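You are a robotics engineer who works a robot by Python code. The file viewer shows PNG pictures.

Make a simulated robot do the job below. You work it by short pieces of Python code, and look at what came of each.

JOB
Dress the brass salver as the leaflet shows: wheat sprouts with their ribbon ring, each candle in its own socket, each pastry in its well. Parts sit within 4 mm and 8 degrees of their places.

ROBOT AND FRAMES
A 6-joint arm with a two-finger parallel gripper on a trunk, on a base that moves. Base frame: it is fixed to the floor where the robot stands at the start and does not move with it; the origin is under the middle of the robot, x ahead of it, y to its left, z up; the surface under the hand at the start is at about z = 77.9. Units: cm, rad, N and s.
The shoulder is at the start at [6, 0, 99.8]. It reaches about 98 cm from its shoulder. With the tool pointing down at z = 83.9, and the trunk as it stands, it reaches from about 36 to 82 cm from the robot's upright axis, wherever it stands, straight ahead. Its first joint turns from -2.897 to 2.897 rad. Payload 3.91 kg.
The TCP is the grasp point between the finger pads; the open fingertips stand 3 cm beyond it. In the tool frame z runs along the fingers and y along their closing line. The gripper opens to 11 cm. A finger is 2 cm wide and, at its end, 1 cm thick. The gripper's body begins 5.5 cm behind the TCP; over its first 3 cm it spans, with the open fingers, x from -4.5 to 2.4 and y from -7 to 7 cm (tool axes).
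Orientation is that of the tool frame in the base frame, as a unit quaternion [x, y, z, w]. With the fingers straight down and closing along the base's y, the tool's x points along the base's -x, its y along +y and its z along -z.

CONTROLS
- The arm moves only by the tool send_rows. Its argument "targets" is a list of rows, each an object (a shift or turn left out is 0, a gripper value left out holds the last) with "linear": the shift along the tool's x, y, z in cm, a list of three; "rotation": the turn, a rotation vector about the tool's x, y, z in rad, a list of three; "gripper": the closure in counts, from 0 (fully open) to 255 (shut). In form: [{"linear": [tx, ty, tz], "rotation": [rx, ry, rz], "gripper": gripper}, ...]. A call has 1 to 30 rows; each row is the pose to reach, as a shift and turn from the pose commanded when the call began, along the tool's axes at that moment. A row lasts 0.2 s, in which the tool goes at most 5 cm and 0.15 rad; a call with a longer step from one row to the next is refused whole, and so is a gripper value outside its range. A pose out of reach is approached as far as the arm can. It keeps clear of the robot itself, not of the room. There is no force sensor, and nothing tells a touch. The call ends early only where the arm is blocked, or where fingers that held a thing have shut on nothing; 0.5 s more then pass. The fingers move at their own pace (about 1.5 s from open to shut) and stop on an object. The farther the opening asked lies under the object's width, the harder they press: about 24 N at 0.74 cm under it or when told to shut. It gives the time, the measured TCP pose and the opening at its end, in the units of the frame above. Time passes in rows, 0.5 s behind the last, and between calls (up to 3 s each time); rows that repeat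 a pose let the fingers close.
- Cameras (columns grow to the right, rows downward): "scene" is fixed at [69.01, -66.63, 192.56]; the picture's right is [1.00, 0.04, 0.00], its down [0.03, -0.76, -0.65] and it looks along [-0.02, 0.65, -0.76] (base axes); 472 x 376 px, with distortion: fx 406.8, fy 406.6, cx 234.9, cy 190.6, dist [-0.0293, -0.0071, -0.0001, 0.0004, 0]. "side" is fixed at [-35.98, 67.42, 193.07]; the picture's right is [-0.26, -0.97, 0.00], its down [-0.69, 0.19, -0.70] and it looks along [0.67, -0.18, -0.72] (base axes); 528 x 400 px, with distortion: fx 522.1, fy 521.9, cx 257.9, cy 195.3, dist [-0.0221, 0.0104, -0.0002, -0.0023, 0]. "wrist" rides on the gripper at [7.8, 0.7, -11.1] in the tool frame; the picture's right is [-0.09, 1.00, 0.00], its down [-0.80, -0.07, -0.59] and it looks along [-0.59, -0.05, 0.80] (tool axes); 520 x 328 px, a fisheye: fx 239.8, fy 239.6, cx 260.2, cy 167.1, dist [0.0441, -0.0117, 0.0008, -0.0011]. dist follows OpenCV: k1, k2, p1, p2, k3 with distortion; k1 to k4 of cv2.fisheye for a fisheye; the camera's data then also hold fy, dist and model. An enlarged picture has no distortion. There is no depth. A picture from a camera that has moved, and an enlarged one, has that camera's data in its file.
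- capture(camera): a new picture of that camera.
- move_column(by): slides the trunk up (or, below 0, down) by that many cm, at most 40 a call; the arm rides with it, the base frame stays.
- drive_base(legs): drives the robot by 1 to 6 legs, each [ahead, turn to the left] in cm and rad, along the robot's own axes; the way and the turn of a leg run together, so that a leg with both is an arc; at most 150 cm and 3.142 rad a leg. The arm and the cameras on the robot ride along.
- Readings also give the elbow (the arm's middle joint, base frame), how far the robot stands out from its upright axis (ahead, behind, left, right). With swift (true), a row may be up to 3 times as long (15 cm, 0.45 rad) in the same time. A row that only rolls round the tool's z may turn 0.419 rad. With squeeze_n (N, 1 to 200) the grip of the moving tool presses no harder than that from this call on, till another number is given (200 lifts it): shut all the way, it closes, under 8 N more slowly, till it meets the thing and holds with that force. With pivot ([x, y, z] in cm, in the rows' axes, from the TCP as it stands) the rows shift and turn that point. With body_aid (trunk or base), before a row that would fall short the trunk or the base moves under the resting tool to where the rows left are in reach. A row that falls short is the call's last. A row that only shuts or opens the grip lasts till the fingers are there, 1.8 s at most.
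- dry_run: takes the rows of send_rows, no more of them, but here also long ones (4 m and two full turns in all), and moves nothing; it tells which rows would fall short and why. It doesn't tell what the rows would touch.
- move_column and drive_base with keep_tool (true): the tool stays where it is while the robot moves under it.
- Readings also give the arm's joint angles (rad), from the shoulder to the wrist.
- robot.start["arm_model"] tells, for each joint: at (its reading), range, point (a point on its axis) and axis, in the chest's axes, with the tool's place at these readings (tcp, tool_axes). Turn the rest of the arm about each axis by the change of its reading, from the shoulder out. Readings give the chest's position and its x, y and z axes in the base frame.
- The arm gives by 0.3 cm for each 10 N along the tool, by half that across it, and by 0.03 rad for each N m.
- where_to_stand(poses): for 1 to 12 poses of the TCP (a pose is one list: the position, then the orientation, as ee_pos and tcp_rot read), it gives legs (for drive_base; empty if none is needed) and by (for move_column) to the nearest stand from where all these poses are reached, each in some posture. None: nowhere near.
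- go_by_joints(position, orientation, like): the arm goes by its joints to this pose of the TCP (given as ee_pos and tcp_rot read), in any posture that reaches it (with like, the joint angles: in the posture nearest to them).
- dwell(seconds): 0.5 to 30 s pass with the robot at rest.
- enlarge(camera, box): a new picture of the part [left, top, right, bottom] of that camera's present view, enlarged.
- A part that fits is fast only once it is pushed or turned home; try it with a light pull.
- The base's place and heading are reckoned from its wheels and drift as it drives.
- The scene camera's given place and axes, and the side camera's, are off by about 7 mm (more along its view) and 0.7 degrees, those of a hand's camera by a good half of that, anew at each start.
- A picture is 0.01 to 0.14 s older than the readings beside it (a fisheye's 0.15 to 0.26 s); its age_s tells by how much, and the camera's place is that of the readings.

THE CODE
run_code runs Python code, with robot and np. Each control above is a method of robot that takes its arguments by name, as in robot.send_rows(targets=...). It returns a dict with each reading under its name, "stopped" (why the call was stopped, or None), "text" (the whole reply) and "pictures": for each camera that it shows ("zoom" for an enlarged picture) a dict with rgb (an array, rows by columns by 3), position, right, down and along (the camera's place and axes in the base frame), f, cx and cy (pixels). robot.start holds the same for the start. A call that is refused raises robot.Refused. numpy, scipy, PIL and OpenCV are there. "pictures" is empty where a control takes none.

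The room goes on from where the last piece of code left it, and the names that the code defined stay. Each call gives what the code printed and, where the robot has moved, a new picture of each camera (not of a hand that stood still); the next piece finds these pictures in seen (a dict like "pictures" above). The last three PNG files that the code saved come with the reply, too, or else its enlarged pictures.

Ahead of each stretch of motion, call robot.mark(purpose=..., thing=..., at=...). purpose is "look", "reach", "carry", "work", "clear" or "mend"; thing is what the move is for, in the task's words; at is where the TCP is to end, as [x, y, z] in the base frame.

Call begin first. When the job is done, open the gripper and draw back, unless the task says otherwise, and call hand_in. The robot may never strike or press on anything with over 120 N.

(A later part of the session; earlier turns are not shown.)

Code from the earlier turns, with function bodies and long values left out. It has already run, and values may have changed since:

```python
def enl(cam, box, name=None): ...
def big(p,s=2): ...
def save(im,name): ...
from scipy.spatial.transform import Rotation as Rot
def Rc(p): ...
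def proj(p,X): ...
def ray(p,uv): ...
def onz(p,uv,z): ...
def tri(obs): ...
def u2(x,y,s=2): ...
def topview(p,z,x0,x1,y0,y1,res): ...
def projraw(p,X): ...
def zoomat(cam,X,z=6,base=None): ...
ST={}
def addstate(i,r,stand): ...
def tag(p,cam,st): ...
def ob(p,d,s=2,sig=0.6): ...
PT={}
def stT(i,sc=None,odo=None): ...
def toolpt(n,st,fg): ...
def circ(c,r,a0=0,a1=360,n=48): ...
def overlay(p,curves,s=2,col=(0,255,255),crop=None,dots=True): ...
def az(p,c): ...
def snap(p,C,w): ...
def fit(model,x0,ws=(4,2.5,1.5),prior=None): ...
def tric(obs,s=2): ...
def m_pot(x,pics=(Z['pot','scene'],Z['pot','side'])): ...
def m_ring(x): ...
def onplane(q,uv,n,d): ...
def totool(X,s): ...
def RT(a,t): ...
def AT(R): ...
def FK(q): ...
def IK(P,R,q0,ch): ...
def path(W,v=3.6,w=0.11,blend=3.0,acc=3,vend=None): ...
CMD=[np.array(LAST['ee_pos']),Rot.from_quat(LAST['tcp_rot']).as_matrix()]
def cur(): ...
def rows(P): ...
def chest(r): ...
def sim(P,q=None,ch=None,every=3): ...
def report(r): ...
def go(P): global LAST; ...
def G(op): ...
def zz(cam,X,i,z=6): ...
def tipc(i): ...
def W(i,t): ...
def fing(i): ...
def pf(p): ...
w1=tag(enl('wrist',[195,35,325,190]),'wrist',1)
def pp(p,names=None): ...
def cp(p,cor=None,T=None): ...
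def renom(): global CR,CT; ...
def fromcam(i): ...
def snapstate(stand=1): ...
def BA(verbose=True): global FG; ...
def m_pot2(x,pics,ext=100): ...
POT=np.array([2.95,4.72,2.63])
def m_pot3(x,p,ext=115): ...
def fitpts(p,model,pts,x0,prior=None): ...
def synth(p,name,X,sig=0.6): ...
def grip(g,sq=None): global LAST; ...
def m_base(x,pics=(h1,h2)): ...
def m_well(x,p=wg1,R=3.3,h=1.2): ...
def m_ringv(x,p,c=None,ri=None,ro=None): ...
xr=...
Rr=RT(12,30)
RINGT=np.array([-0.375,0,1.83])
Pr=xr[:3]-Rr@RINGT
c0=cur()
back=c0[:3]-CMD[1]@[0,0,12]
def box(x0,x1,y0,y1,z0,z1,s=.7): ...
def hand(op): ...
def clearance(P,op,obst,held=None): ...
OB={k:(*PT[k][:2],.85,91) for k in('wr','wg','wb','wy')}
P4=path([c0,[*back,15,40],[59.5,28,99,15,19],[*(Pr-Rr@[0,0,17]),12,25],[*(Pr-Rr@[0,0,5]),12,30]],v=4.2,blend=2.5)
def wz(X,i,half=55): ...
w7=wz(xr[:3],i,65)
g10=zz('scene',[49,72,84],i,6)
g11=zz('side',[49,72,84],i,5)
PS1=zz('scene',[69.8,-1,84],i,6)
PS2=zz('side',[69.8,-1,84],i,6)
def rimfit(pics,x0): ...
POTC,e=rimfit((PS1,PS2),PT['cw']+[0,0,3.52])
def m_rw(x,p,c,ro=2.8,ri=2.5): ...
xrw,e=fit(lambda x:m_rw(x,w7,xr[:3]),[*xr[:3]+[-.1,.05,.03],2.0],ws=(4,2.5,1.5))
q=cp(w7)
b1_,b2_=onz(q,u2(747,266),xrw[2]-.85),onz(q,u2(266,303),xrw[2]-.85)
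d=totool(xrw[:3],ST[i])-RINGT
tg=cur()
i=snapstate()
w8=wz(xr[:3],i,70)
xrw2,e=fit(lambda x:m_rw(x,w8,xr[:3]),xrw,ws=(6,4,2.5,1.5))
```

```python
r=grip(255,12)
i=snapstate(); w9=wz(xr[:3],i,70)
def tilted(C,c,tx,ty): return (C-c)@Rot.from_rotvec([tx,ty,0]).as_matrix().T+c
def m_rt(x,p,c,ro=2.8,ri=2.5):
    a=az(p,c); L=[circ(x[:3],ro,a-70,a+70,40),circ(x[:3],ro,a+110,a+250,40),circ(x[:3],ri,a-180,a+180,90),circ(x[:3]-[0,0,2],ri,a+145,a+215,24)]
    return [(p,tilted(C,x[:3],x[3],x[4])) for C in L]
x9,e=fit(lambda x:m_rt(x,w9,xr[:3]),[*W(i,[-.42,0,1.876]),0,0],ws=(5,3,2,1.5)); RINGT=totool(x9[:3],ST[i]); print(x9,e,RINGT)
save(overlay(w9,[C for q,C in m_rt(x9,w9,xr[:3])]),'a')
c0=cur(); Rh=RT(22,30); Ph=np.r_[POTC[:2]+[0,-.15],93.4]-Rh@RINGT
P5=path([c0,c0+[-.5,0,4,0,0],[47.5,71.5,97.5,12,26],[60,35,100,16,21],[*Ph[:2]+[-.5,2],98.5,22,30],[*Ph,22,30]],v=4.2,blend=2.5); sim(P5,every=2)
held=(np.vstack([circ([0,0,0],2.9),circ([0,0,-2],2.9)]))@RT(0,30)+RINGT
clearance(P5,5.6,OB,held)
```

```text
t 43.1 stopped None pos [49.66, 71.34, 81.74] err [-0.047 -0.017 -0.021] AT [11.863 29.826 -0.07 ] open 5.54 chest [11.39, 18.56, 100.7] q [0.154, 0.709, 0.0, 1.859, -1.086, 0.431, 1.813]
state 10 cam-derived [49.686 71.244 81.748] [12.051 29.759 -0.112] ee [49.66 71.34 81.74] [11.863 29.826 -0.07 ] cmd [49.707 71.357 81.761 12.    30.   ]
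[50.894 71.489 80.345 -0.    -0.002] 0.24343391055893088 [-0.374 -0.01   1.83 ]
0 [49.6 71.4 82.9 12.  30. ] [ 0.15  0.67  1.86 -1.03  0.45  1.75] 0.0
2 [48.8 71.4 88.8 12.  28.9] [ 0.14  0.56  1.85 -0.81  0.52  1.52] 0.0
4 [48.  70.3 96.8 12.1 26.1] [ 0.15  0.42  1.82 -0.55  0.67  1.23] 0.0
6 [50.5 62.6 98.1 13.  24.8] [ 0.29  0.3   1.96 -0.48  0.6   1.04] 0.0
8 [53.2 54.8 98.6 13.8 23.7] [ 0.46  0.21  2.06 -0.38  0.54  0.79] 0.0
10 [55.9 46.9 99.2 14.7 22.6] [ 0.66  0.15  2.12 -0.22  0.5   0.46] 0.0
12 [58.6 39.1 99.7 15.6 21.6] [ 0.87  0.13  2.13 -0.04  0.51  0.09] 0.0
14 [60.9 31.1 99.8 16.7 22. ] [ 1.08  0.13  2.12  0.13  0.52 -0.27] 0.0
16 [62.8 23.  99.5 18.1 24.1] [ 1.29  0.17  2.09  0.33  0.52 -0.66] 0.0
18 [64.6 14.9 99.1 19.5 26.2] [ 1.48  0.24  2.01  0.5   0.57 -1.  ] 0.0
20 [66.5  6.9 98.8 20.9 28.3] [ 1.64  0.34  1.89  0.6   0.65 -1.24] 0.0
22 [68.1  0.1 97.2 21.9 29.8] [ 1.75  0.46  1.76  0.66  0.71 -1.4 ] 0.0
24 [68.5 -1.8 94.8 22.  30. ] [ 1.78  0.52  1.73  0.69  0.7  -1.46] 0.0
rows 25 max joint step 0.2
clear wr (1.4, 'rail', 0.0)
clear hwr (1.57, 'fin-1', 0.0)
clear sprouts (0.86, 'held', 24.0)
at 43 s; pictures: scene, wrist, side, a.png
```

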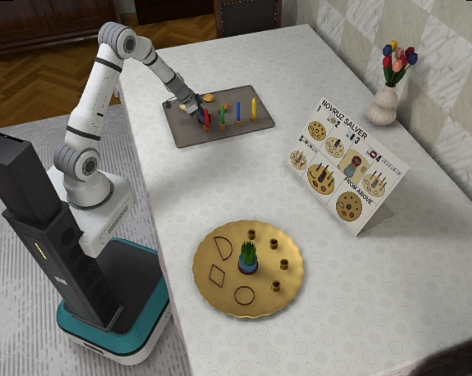

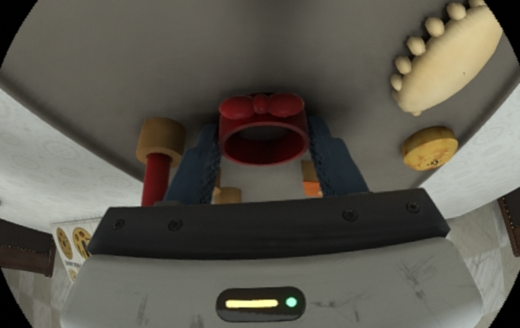

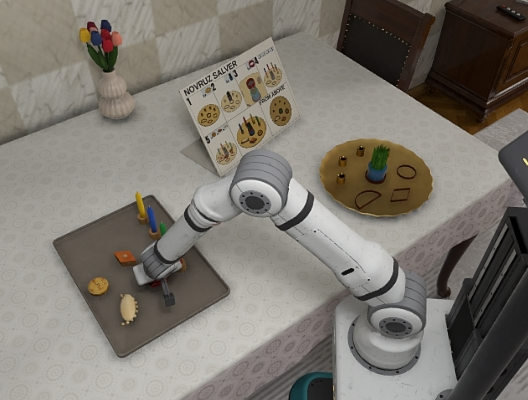

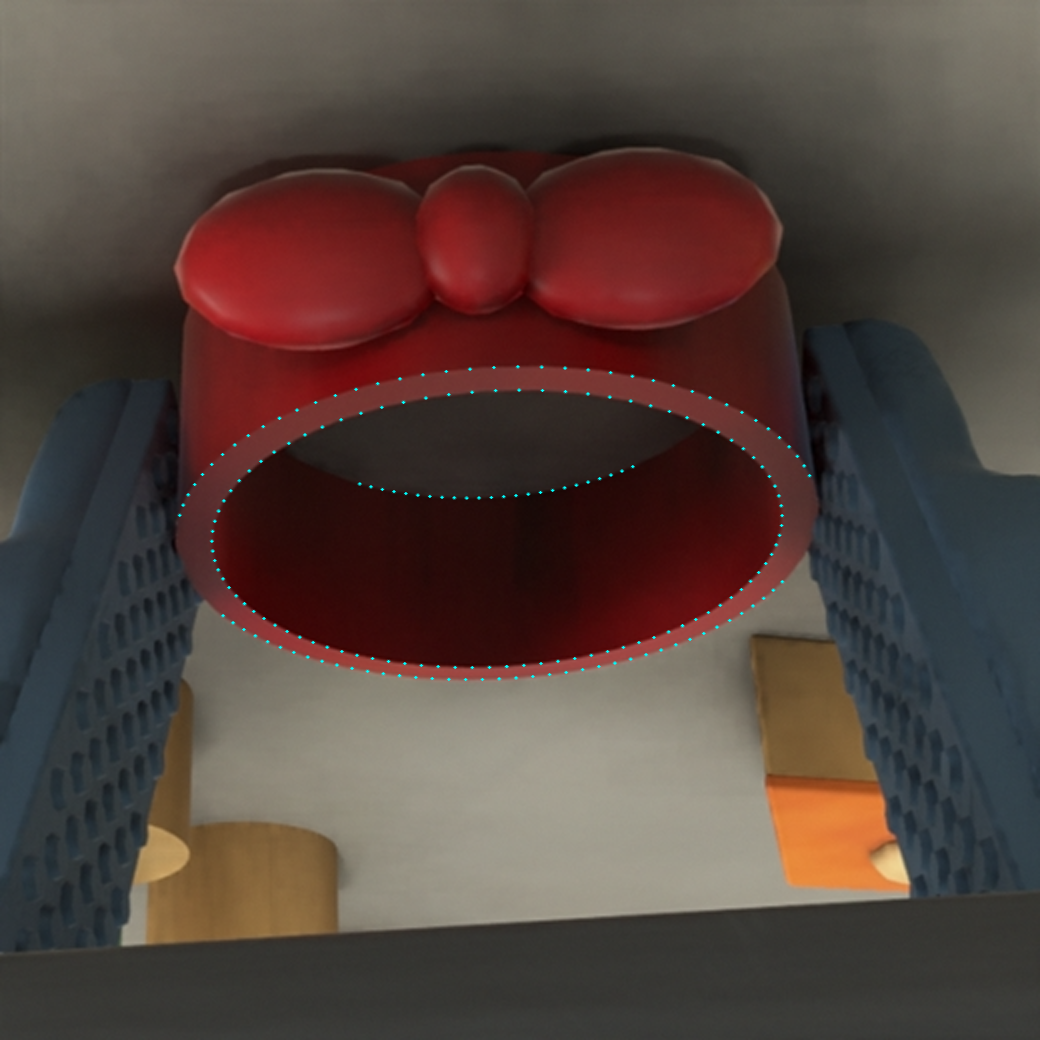

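```python
q=cp(w9); b1_,b2_=onz(q,u2(783,231),x9[2]-.85),onz(q,u2(175,268),x9[2]-.85); bowrel=np.degrees(np.arctan2(*(b1_-b2_)[1::-1]))+90-AT(ST[i]['R'])[0]; print('bow rel',bowrel)
aR=201.3-bowrel; Rh=RT(aR,30); Ph=np.r_[POTC[:2]+[0,-.12],93.4]-Rh@RINGT
P5=path([c0,c0+[-.5,0,4,0,0],[47.5,71.5,97.5,12,26],[60,35,100,16,21],[*Ph[:2]+[-.5,2],98.5,aR,30],[*Ph,aR,30]],v=4.2,blend=2.5)
robot.mark(purpose='carry',thing='ribbon ring',at=(Ph-[0,0,8.4]).tolist())
r=go(P5)
i=snapstate(); c=W(i,RINGT)
w10=wz(c,i,70); h1=zz('scene',[69.8,-1,88],i,6); h2=zz('side',[69.8,-1,87],i,6)
x10,e=fit(lambda x:m_rt(x,w10,c),[*c,0,0],ws=(5,3,2,1.5)); print(x10,e,totool(x10[:3],ST[i]))
w11=tag(enl('wrist',[200,0,320,100]),'wrist',i)
save(overlay(w11,[circ(POTC,POT[0]),circ(PT['cw'],3.3)]),'a')
save(overlay(h1,[circ(c,2.8),circ(POTC,POT[0])]),'b');save(overlay(h2,[circ(c,2.8),circ(POTC,POT[0])]),'c')
```

```text
bow rel 178.1917104212821
t 48.9 stopped None pos [68.33, -1.85, 94.96] err [-0.202 -0.046  0.162] AT [22.92  29.801 -0.01 ] open 5.54 chest [11.39, 18.53, 100.7] q [1.782, 0.527, 0.0, 1.738, 0.702, 0.695, -1.491]
state 11 cam-derived [68.406 -1.935 94.755] [22.955 29.834 -0.144] ee [68.33 -1.85 94.96] [22.92  29.801 -0.01 ] cmd [68.532 -1.804 94.798 23.108 30.   ]
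[69.556 -1.463 93.348  0.    -0.003] 0.024813677174487347 [-0.378 -0.01   1.839]
at 49 s; pictures: scene, wrist, side, a.png, b.png, c.png
```

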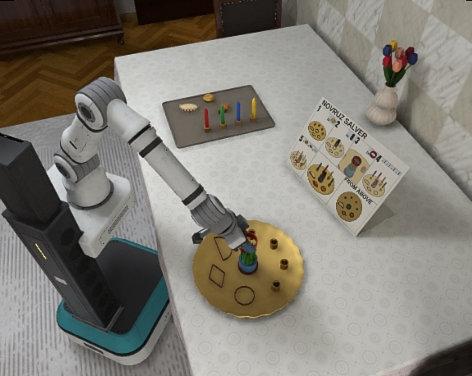

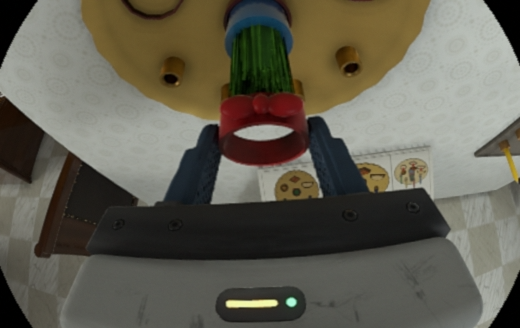

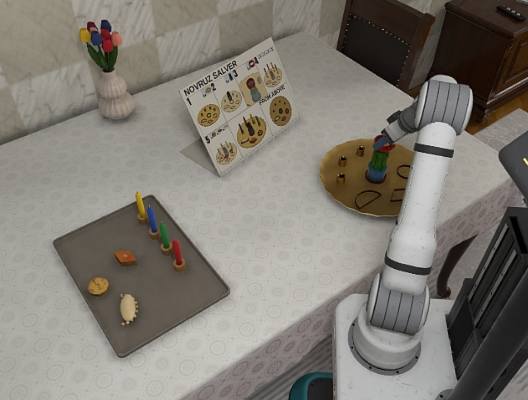

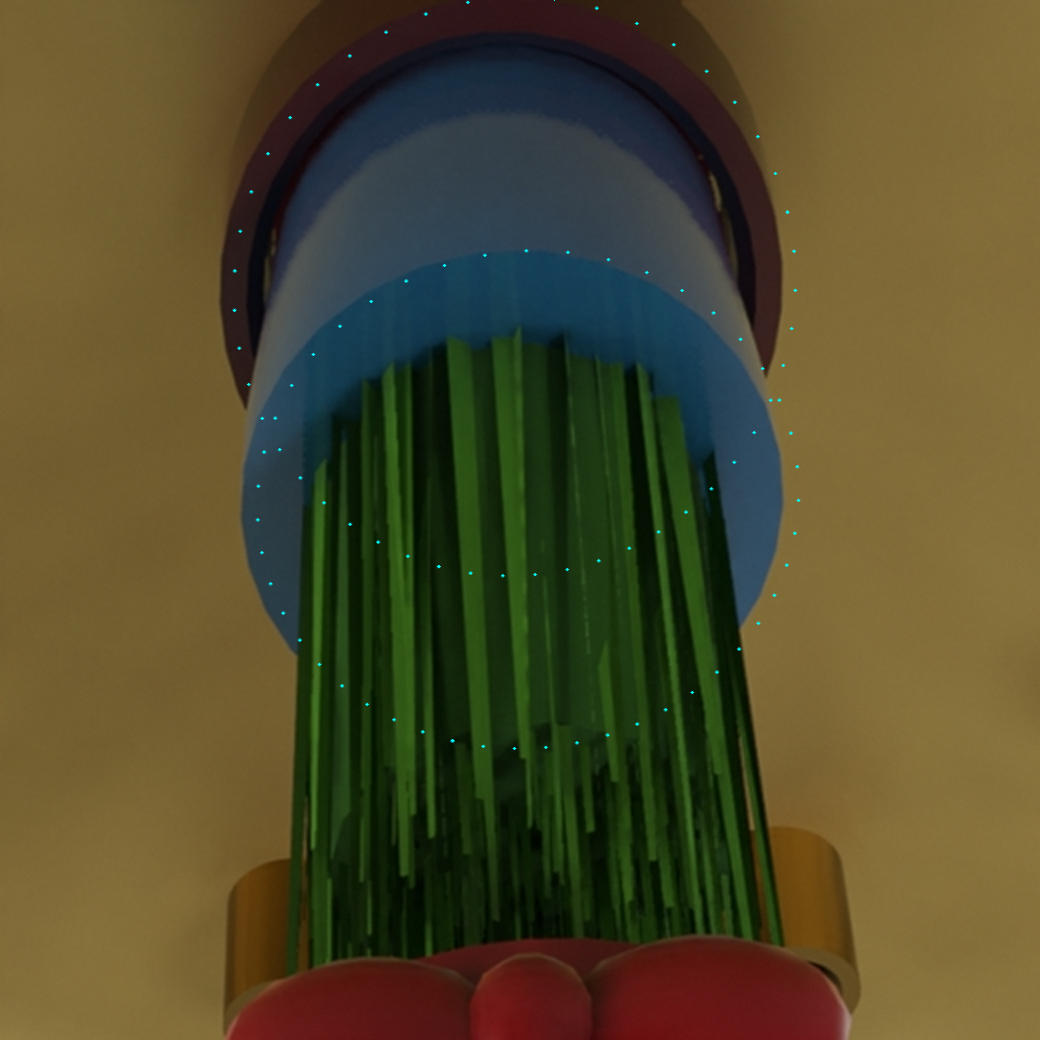

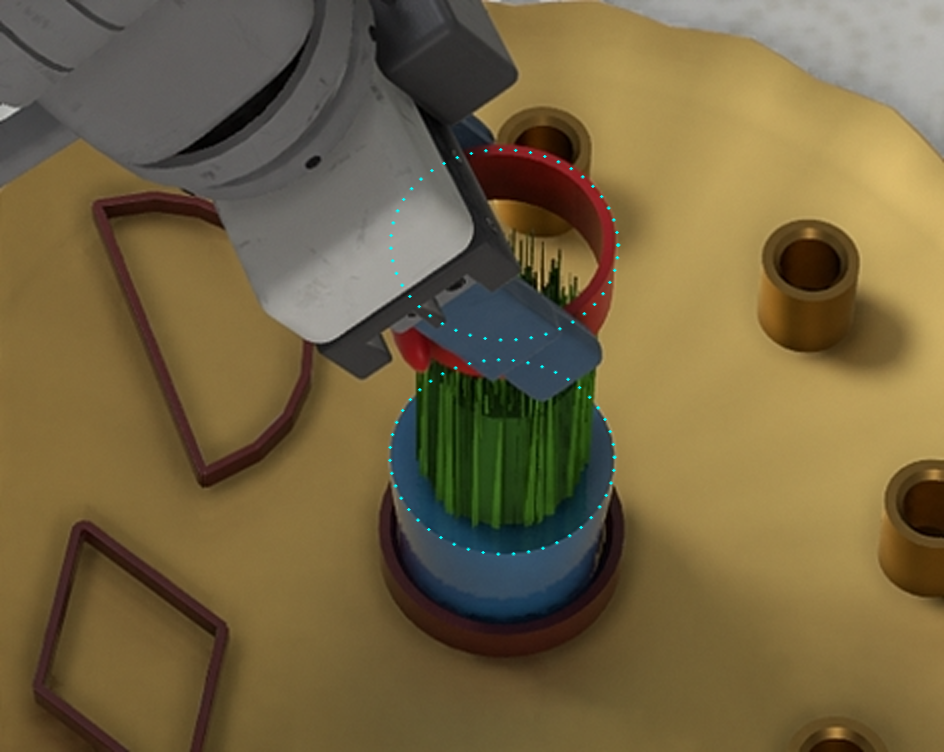

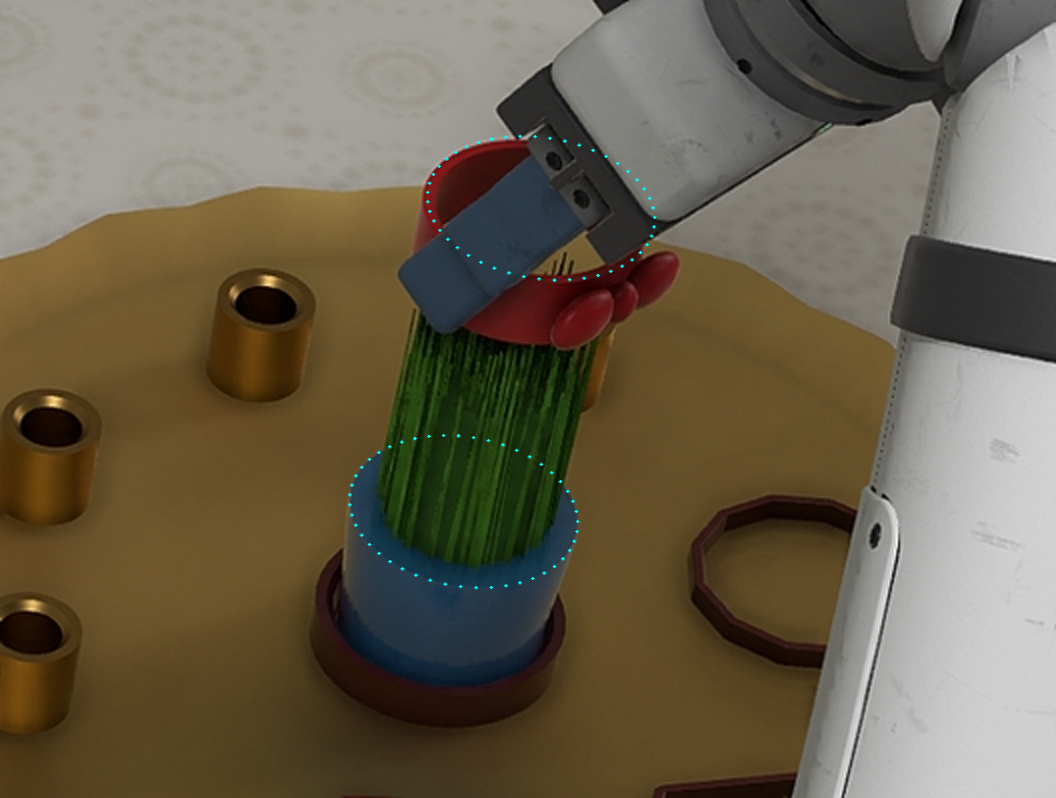

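```python
def m_rf(x):
    return [(h1,circ(x,2.8,-10,100)),(h1,circ(x,2.5,-40,100)),(h1,circ(x-[0,0,2],2.5,25,90)),(h2,circ(x,2.8,-20,50)),(h2,circ(x,2.5,-20,70)),(h2,circ(x-[0,0,2],2.8,120,165))]
xf,e=fit(m_rf,c+[-.05,.2,0],ws=(3,2,1.5)); print('ring fixed',xf,e,'delta',POTC-xf)
y0=POTC+[.07,-.17,0]
xpw,e=fit(lambda x:[(w11,circ(x,POT[0],az(w11,y0)-118,az(w11,y0)+118,90)),(w11,circ(x+PT['cw']-POTC,3.3,az(w11,y0)-105,az(w11,y0)-25)),(w11,circ(x+PT['cw']-POTC,3.3,az(w11,y0)+25,az(w11,y0)+105))],y0,ws=(4,2,1.5)); print('pot wrist',xpw,e,'delta',xpw-x10[:3])
save(np.hstack([overlay(p,[C for q,C in m_rf(xf) if q is p],s=3,crop=(xf,500,500)) for p in (h1,h2)]),'a')
q=cp(h2); b1_,b2_=onz(q,u2(582,319),xf[2]-.85),onz(q,u2(652,280),xf[2]-.85); print('bow az',np.degrees(np.arctan2(*(b1_-b2_)[1::-1]))+90)
def m_sock(x,p,c,R=1.35,h=2.6):
    a=az(p,c); return [(p,circ(x[:3],R,a+95,a+265,30)),(p,circ(x[:3],R,a-70,a+70,30)),(p,circ(x[:3]-[0,0,h],R,a-70,a+70,30))]+[(p,circ(x[:3],R,a+s*86,a+s*86,12)-np.linspace(.2,h-.2,12)[:,None]*[0,0,1]) for s in(1,-1)]
ims=[]
for n in('sg','sb'):
    p=wz(PT[n]-[0,0,1],i,40); x,e=fit(lambda x:m_sock(x,p,PT[n]),PT[n]+xpw-POTC,ws=(6,4,2.5,1.5)); print(n,x-PT[n],e); ims.append(overlay(p,[C for q,C in m_sock(x,p,PT[n])],s=1)); synth(p,n,x,1.0)
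save(np.hstack(ims),'b')
```

```text
ring fixed [69.477 -1.298 93.336] 0.24079796880043214 delta [  0.198   0.091 -10.304]
pot wrist [69.716 -1.366 83.049] 0.2531736790005663 delta [  0.16    0.097 -10.299]
bow az 199.9930205860087
sg [ 0.035 -0.185  0.073] 0.022218976209632597
sb [ 0.054 -0.134  0.009] 0.012046411899339169
at 49 s; pictures: a.png, b.png
```

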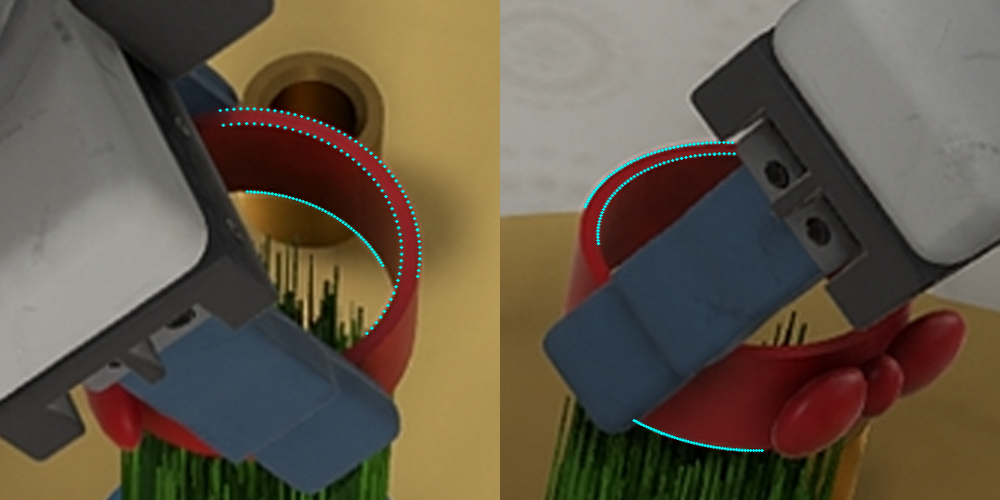

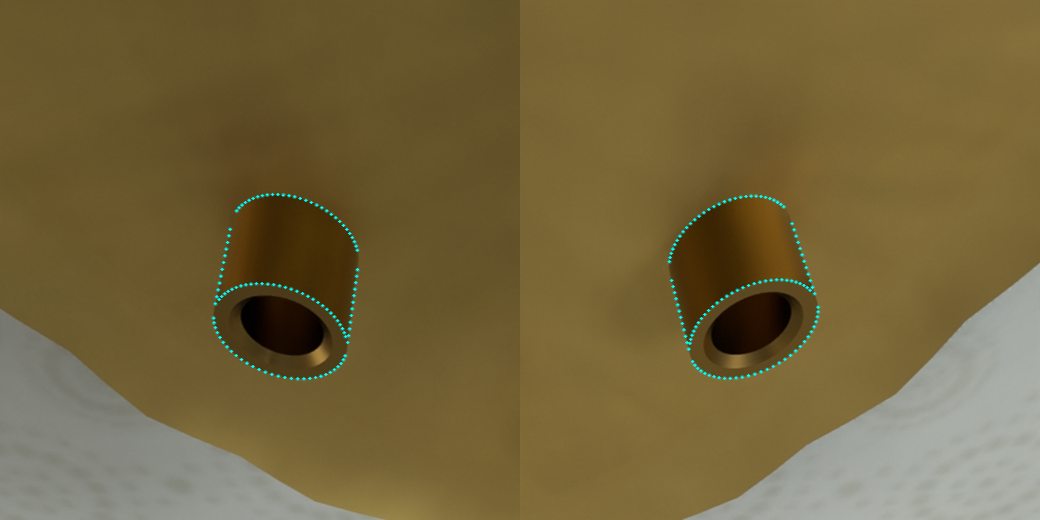

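```python
ob(h1,dict(T_sm=(313,162))); ob(h2,dict(T_sp=(744,66))); synth(w11,'cw',xpw+PT['cw']-POTC,1.0)
c0=cur(); D=np.array([.18,.095,0,0,0])
robot.mark(purpose='carry',thing='ribbon ring',at=(c0[:3]+[.18,.095,-8.35]).tolist())
r=go([c0+D*min(1,(k+1)/2)-[0,0,z,0,0] for k,z in enumerate([.2,.5,1,1.6,2.2,2.8,3.4,4,4.6,5.1,5.4])])
i=snapstate(); c=W(i,RINGT)
w10=wz(c-[0,0,2.5],i,75)
x10,e=fit(lambda x:[(w10,tilted(C,x[:3],x[3],x[4])) for C in [circ(x[:3],2.8,140,270),circ(x[:3],2.5,120,290)]],[*c,0,0],ws=(4,2,1.5),prior=lambda x:x[3:]/.02); print(x10,e,totool(x10[:3],ST[i]))
y0=xpw
xpw2,e=fit(lambda x:[(w10,circ(x,POT[0],az(w10,y0)-110,az(w10,y0)+110,90))]+m_well(x+PT['cw']-POTC,w10),y0,ws=(6,4,2,1.5)); print('pot wrist',xpw2,e,'delta',xpw2-c)
h1=zz('scene',[69.8,-1,86],i,6); h2=zz('side',[69.8,-1,85],i,6)
save(overlay(w10,[circ(xpw2,POT[0]),circ(c,2.8)]),'a'); save(np.hstack([overlay(p,[circ(POTC,POT[0])],crop=([69.8,-1,85],600,600)) for p in (h1,h2)]),'b')
```

```text
t 51.7 stopped None pos [68.49, -1.71, 89.42] err [-0.222 -0.001  0.022] AT [22.954 29.714  0.121] open 5.54 chest [11.4, 18.53, 100.7] q [1.78, 0.613, 0.0, 1.765, 0.803, 0.611, -1.614]
state 12 cam-derived [68.542 -1.807 89.261] [22.972 29.818 -0.092] ee [68.49 -1.71 89.42] [22.954 29.714  0.121] cmd [68.712 -1.709 89.398 23.108 30.   ]
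[69.711 -1.326 87.849  0.001 -0.003] 0.17179553475172726 [-0.395 -0.011  1.854]
pot wrist [69.66  -1.306 82.887] 0.11897597636597534 delta [-0.023  0.031 -4.972]
at 52 s; pictures: scene, wrist, side, a.png, b.png
```

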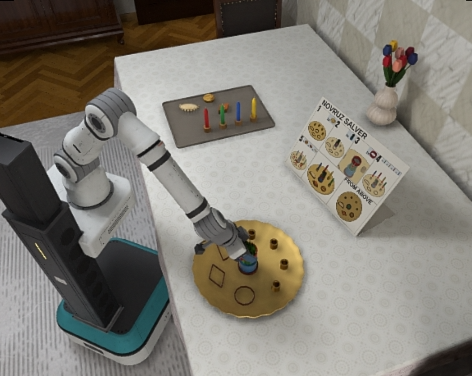

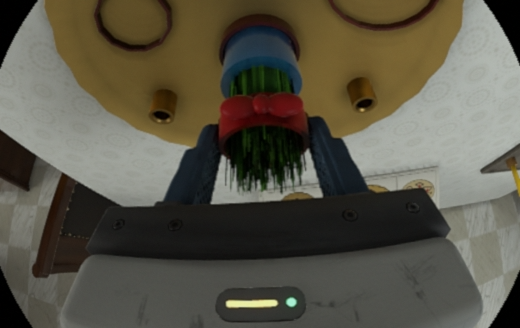

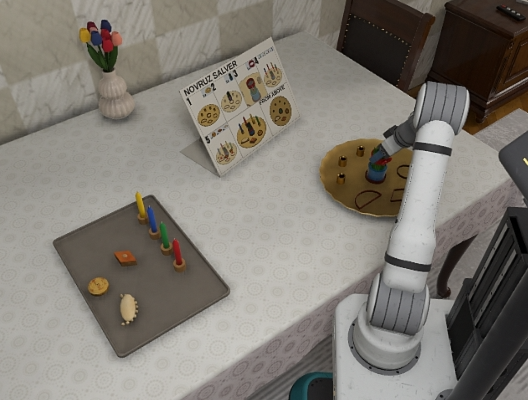

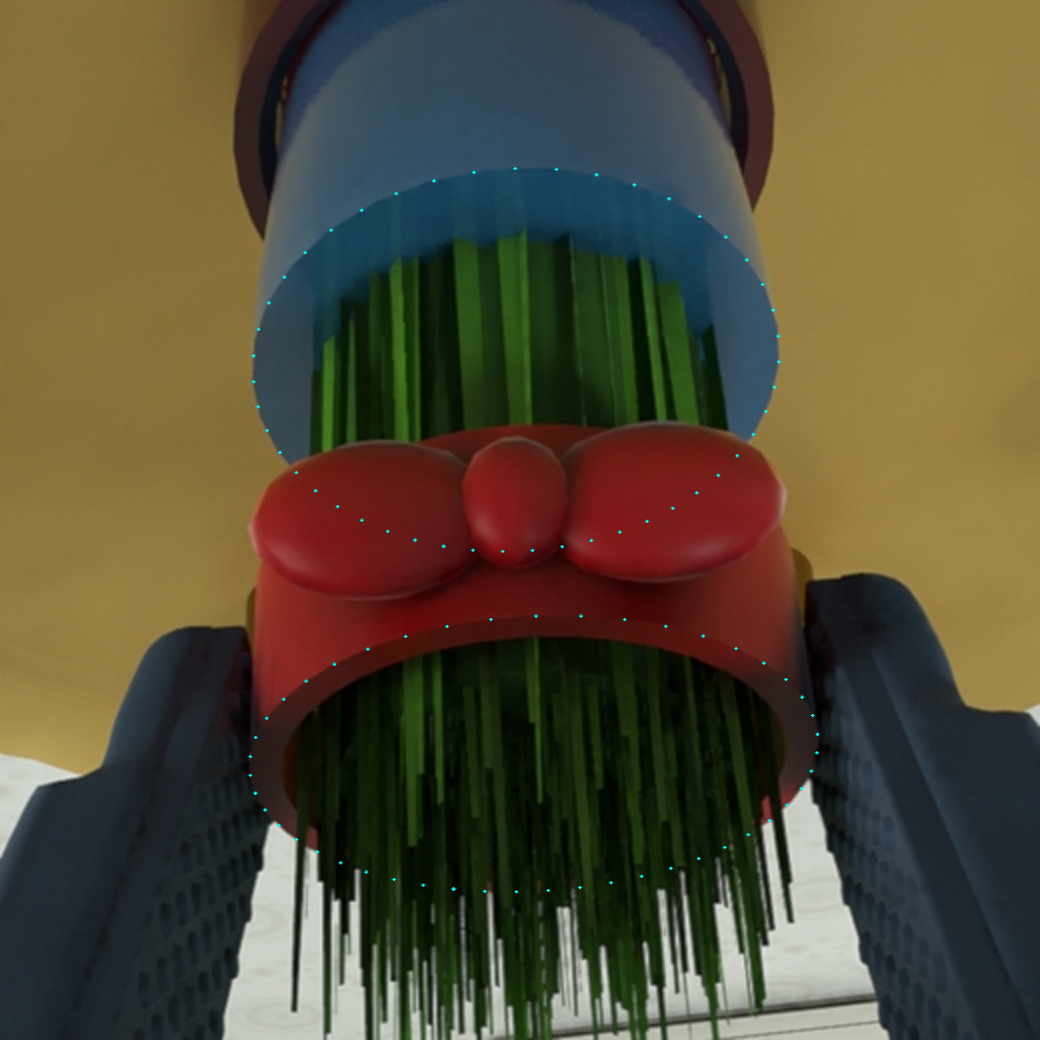

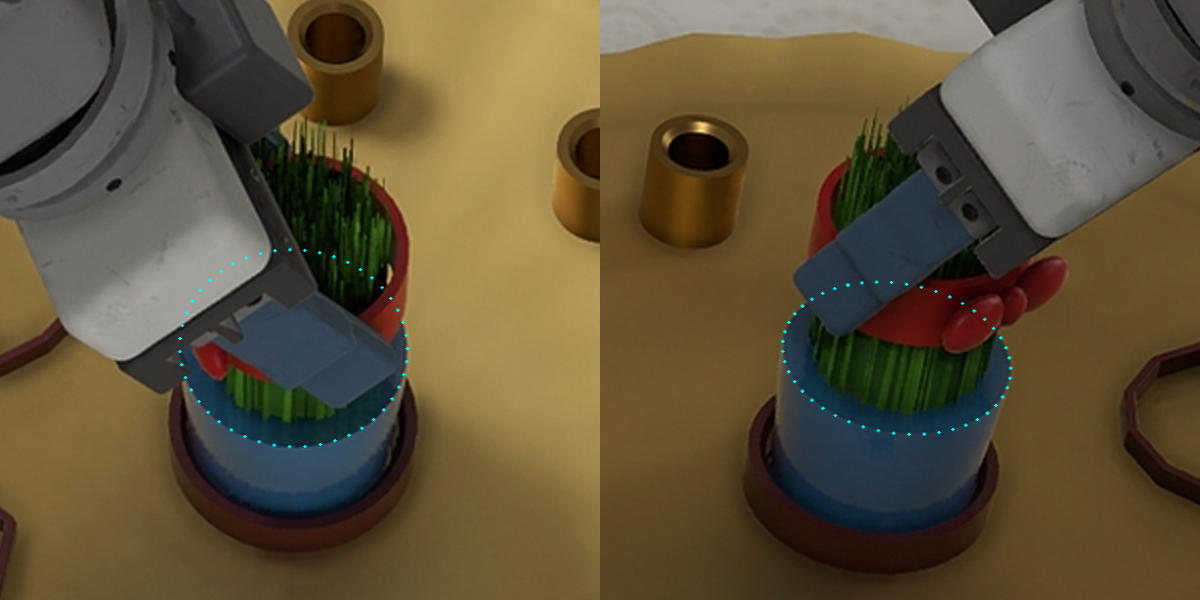

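```python
c0=cur(); D=np.array([-.02,.03,0,0,0])
r=go([c0+D*min(1,(k+1)/3)-[0,0,z,0,0] for k,z in enumerate([.45,1.1,1.7,2.25,2.7,3.02])])
i=snapstate(); c=W(i,RINGT)
w10=wz(c-[0,0,2.5],i,75)
y0=xpw2
xpw3,e=fit(lambda x:m_well(x+PT['cw']-POTC,w10),y0,ws=(6,4,2,1.5)); print('pot wrist',xpw3,e,'delta',xpw3-c)
h1=zz('scene',[69.8,-1,86],i,6); h2=zz('side',[69.8,-1,85],i,6)
save(overlay(w10,[circ(xpw3,POT[0]),circ(c,2.8)]),'a'); save(np.hstack([overlay(p,[],crop=([69.8,-1,85],600,600)) for p in (h1,h2)]),'b')
# candles, while nothing hides them
CZ={}
for n in ('wr','wg','wb','wy'):
    CZ[n]=[zz(cam,PT[n]-[0,0,6],i,6) for cam in('scene','side')]
save(np.hstack([CZ['wb'][0]['rgb'],CZ['wb'][1]['rgb'][:376]]),'c')
```

```text
t 53.2 stopped None pos [68.59, -1.75, 86.58] err [-0.102 -0.071  0.202] AT [22.92  29.801 -0.01 ] open 5.54 chest [11.37, 18.54, 100.71] q [1.778, 0.66, 0.0, 1.775, 0.867, 0.571, -1.693]
state 13 cam-derived [68.559 -1.778 86.498] [22.881 29.945 -0.068] ee [68.59 -1.75 86.58] [22.92  29.801 -0.01 ] cmd [68.692 -1.679 86.378 23.108 30.   ]
pot wrist [69.62  -1.326 82.949] 0.04012592469902259 delta [-0.083 -0.018 -2.149]
at 53 s; pictures: scene, wrist, side, a.png, b.png, c.png
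```

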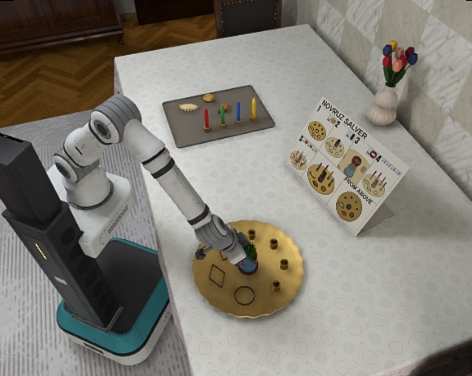

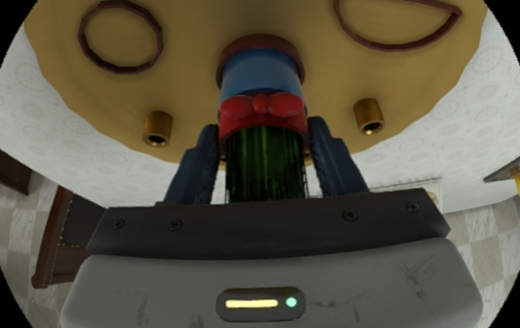

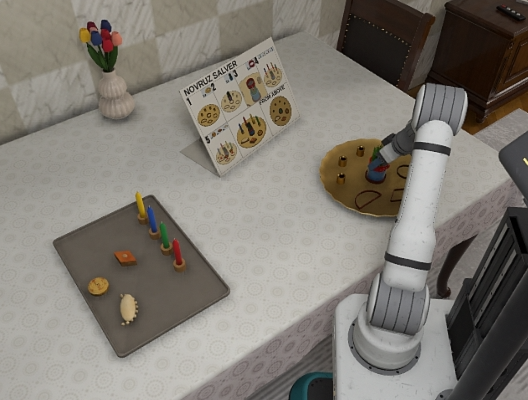

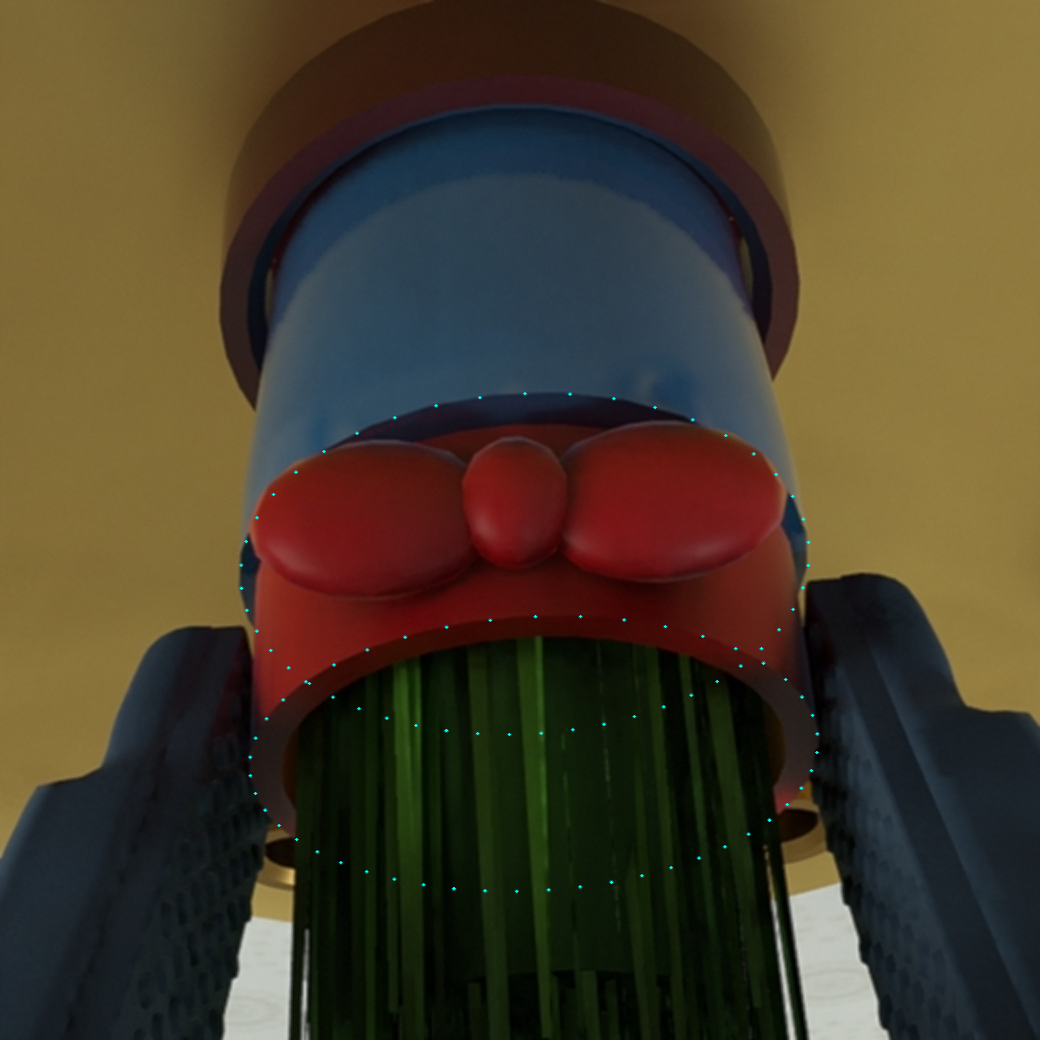

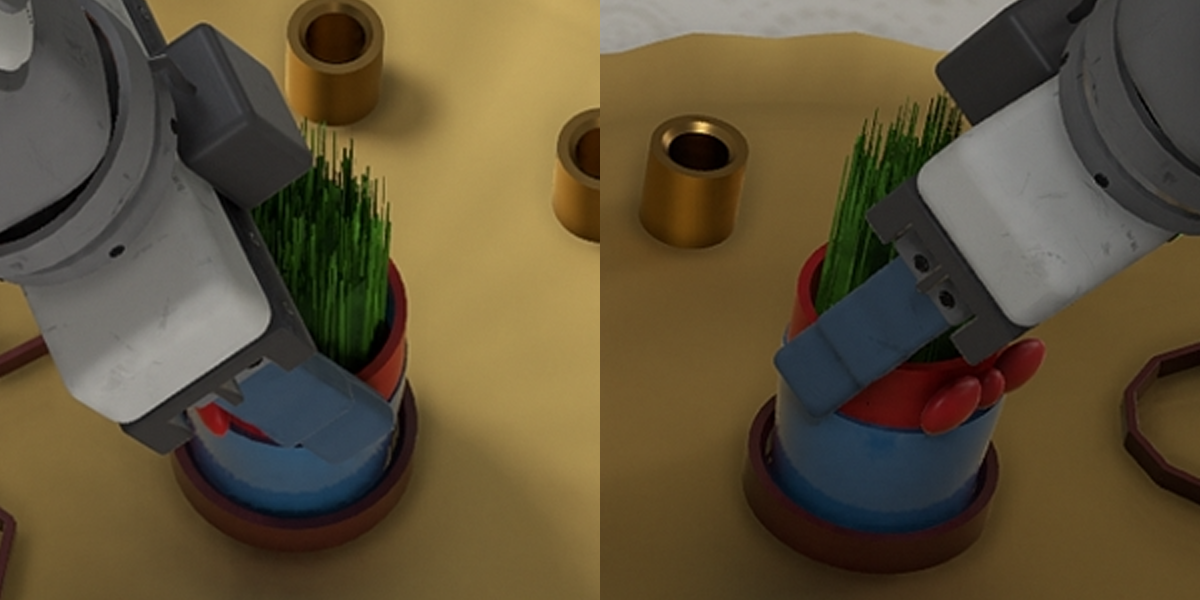

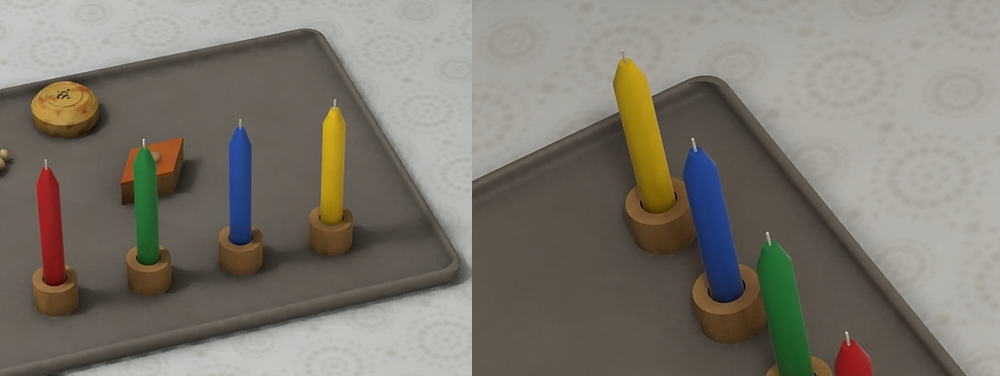

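```python
sd=BA()
for n in ['sb','sr','sy','sg','cw','wr','wg','wb','wy','pnb']: print(n,PT[n],sd[4][n])
def m_cand(x,p,c,h0,h1,R=0.8,bottom=False):
    a=az(p,c); dist=np.linalg.norm((cp(p)['position']-c)[:2]); da=np.degrees(np.arccos(.8/dist))
    L=[circ(x[:3],R,a+s*da,a+s*da,30)+np.linspace(h0,h1,30)[:,None]*[0,0,1] for s in(1,-1)]
    if bottom: L.append(circ(x[:3],R,a-65,a+65,24))
    return [(p,tilted(C,x[:3],x[3],x[4])) for C in L]
CAND={}
for n in ('wr','wg','wb','wy'):
    c=np.r_[PT[n][:2],78.35]
    x,e=fit(lambda x:sum([m_cand(np.r_[x[:2],78.35,x[2:4]],p,c,4.2,10,x[4]) for p in CZ[n]],[]),[*c[:2],0,0,.8],ws=(2,1.5)); CAND[n]=x; print(n,x,e)
q=cp(w1); n_=np.array([np.cos(np.radians(50)),np.sin(np.radians(50)),0])
for uv in [(474,445),(555,440),(515,494),(516,514)]: print(onplane(q,u2(*uv),n_,n_@PT['wr']))
AZC,TC=20,15; Rk=RT(AZC,TC); CANDT=np.array([0,0,1.4])
def candgrasp(n): return np.r_[PT[n][:2],86.9]-Rk@CANDT
Pc=candgrasp('wg'); c0=cur(); back=c0[:3]-CMD[1]@[0,0,11]
def gp(P,g0,g1,f0=.35,f1=.8):
    t=np.clip((np.arange(1,len(P)+1)/len(P)-f0)/(f1-f0),0,1); return np.c_[P,g0+(g1-g0)*t]
P6=path([c0,[*back,c0[3],30],[61,25,98,21,17],[*(Pc-Rk@[0,0,10.5]),AZC,TC],[*(Pc-Rk@[0,0,7]),AZC,TC]],v=4.5,blend=2.0); sim(P6,every=2)
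OB['ring']=(*PT['cw'][:2],2.8,85.1)
clearance(P6[:10],6.8,OB); clearance(np.vstack([P6[10:],[*Pc,AZC,TC]]),3.6,OB)
```

```text
rms 0.4826632597547327
{'scene': array([ 0.04 ,  0.096, -1.082, -0.004,  0.008, -0.001]), 'side': array([ 0.215,  0.057, -0.099, -0.   ,  0.001, -0.006]), 'wrist': array([-0.275,  0.107,  0.609,  0.001,  0.   ,  0.003])} [0.972 3.011 0.089] {0: array([-0.101, -0.066, -0.018]), 1: array([0., 0., 0.])}
SC 0 [ 0.038  0.055 -0.065] [-1.705  1.361 -0.56 ]
SC 1 [-0.033 -0.016  0.035] [-0.335 -1.53  -0.172]
SC 2 [-0.039 -0.205  0.002] [-3.391  0.177 -2.291]
SC 3 [-0.008  0.019  0.019] [ 2.612 -0.878 -0.399]
SC 4 [ 0.038  0.081 -0.043] [0.5   0.226 0.334]
SC 6 [0.042 0.034 0.086] [ 0.991 -1.922  1.036]
SC 11 [-0.032  0.048 -0.043] [ 0.191  0.915 -0.004]
sb [70.868 10.144 80.798] [0.104 0.094 0.117]
sr [78.24   6.427 80.795] [0.112 0.099 0.118]
sy [81.229 -1.256 80.795] [0.12  0.107 0.118]
sg [78.301 -8.968 80.795] [0.125 0.113 0.119]
cw [69.723 -1.31  79.396] [0.114 0.103 0.12 ]
wr [52.262 64.7   90.909] [0.087 0.093 0.106]
wg [58.862 67.03  90.892] [0.092 0.098 0.108]
wb [65.438 69.371 90.891] [0.095 0.101 0.109]
wy [72.071 71.69  90.879] [0.1   0.104 0.109]
pnb [56.494 75.731 78.363] [0.098 0.103 0.121]
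wr [52.276 64.713 -0.001 -0.002  0.778] 0.23658578287294357
wg [58.86  67.068 -0.001 -0.003  0.778] 0.261805869370608
wb [65.381 69.406  0.002  0.007  0.797] 0.2311042510339536
wy [72.083 71.73   0.    -0.005  0.805] 0.04993863612907645
[52.849 64.208 88.842]
[51.654 65.21  88.861]
[52.268 64.695 90.309]
[52.263 64.699 90.854]
0 [68.1 -1.9 87.4 23.1 30. ] [ 1.79  0.63  1.78  0.83  0.6  -1.66] 0.0
2 [65.3 -3.1 92.7 23.1 30. ] [ 1.84  0.51  1.81  0.75  0.68 -1.6 ] 0.0
4 [63.1  2.4 96.4 22.7 27.2] [ 1.75  0.36  1.92  0.64  0.67 -1.42] 0.0
6 [62.3 10.9 97.  22.  23.4] [ 1.58  0.27  2.03  0.5   0.6  -1.14] 0.0
8 [61.5 19.4 97.6 21.4 19.5] [ 1.37  0.2   2.08  0.32  0.58 -0.79] 0.0
10 [60.6 27.9 98.  20.9 16.9] [ 1.16  0.18  2.09  0.17  0.6  -0.45] 0.0
12 [59.6 36.4 98.1 20.7 16.4] [ 0.95  0.18  2.08  0.06  0.59 -0.16] 0.0
14 [58.6 44.9 98.2 20.5 16. ] [ 0.76  0.23  2.02 -0.04  0.62  0.11] 0.0
16 [57.5 53.4 98.3 20.3 15.6] [ 0.59  0.3   1.91 -0.11  0.67  0.34] 0.0
18 [56.5 61.9 98.3 20.1 15.2] [ 0.44  0.4   1.75 -0.15  0.75  0.51] 0.0
20 [56.6 66.1 96.  20.  15. ] [ 0.39  0.5   1.66 -0.17  0.75  0.57] 0.0
21 [56.8 66.3 95.  20.  15. ] [ 0.39  0.52  1.66 -0.17  0.74  0.58] 0.0
rows 22 max joint step 0.18
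clear sprouts (0.96, 'fin1', 0.0)
clear pot (1.47, 'fin1', 0.0)
clear ring (0.54, 'fin-1', 0.0)
clear wr (2.73, 'rail', 12.0)
clear wg (0.94, 'fin1', 11.3)
at 53 s; pictures: none, as the robot has not moved
```

```python
robot.mark(purpose='clear',thing='ribbon ring',at=back.tolist())
r=grip(G(6.8))
robot.mark(purpose='reach',thing='green candle',at=Pc.tolist())
r=go(gp(P6,G(6.8),G(3.6)))
def lookcand(n,h0=3.5,h1=10):
    i=snapstate(); c=np.r_[PT[n][:2],78.35]
    p=wz(c+[0,0,6],i,70); s=zz('scene',PT[n]-[0,0,3],i,6)
    save(overlay(p,[C for q,C in m_cand(np.r_[c,0,0],p,c,h0,h1)]+[PT[n][None],circ(c+[0,0,2.2],1.6)]),'a')
    save(overlay(s,[C for q,C in m_cand(np.r_[c,0,0],s,c,h0,h1)]+fing(i)),'b')
    return i,p,s
i,p,s=lookcand('wg')
PS1=zz('scene',[69.8,-1,84],i,6); PS2=zz('side',[69.8,-1,84],i,6)
save(np.hstack([overlay(p_,[],crop=([69.8,-1,84],600,700)) for p_ in (PS1,PS2)]),'c')
```

```text
t 53.7 stopped None pos [68.47, -1.69, 86.33] err [-0.222 -0.011 -0.048] AT [22.948 29.823  0.099] open 6.83 chest [11.4, 18.53, 100.7] q [1.778, 0.661, 0.0, 1.777, 0.871, 0.569, -1.696]
t 58.7 stopped None pos [56.7, 66.37, 94.97] err [-0.119  0.083 -0.044] AT [19.726 14.791 -0.123] open 3.56 chest [11.39, 18.55, 100.7] q [0.386, 0.527, 0.0, 1.667, -0.176, 0.724, 0.588]
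state 14 cam-derived [56.735 66.299 94.864] [19.821 14.839 -0.114] ee [56.7  66.37 94.97] [19.726 14.791 -0.123] cmd [56.819 66.287 95.014 20.    15.   ]
at 59 s; pictures: scene, wrist, side, a.png, b.png, c.png
```

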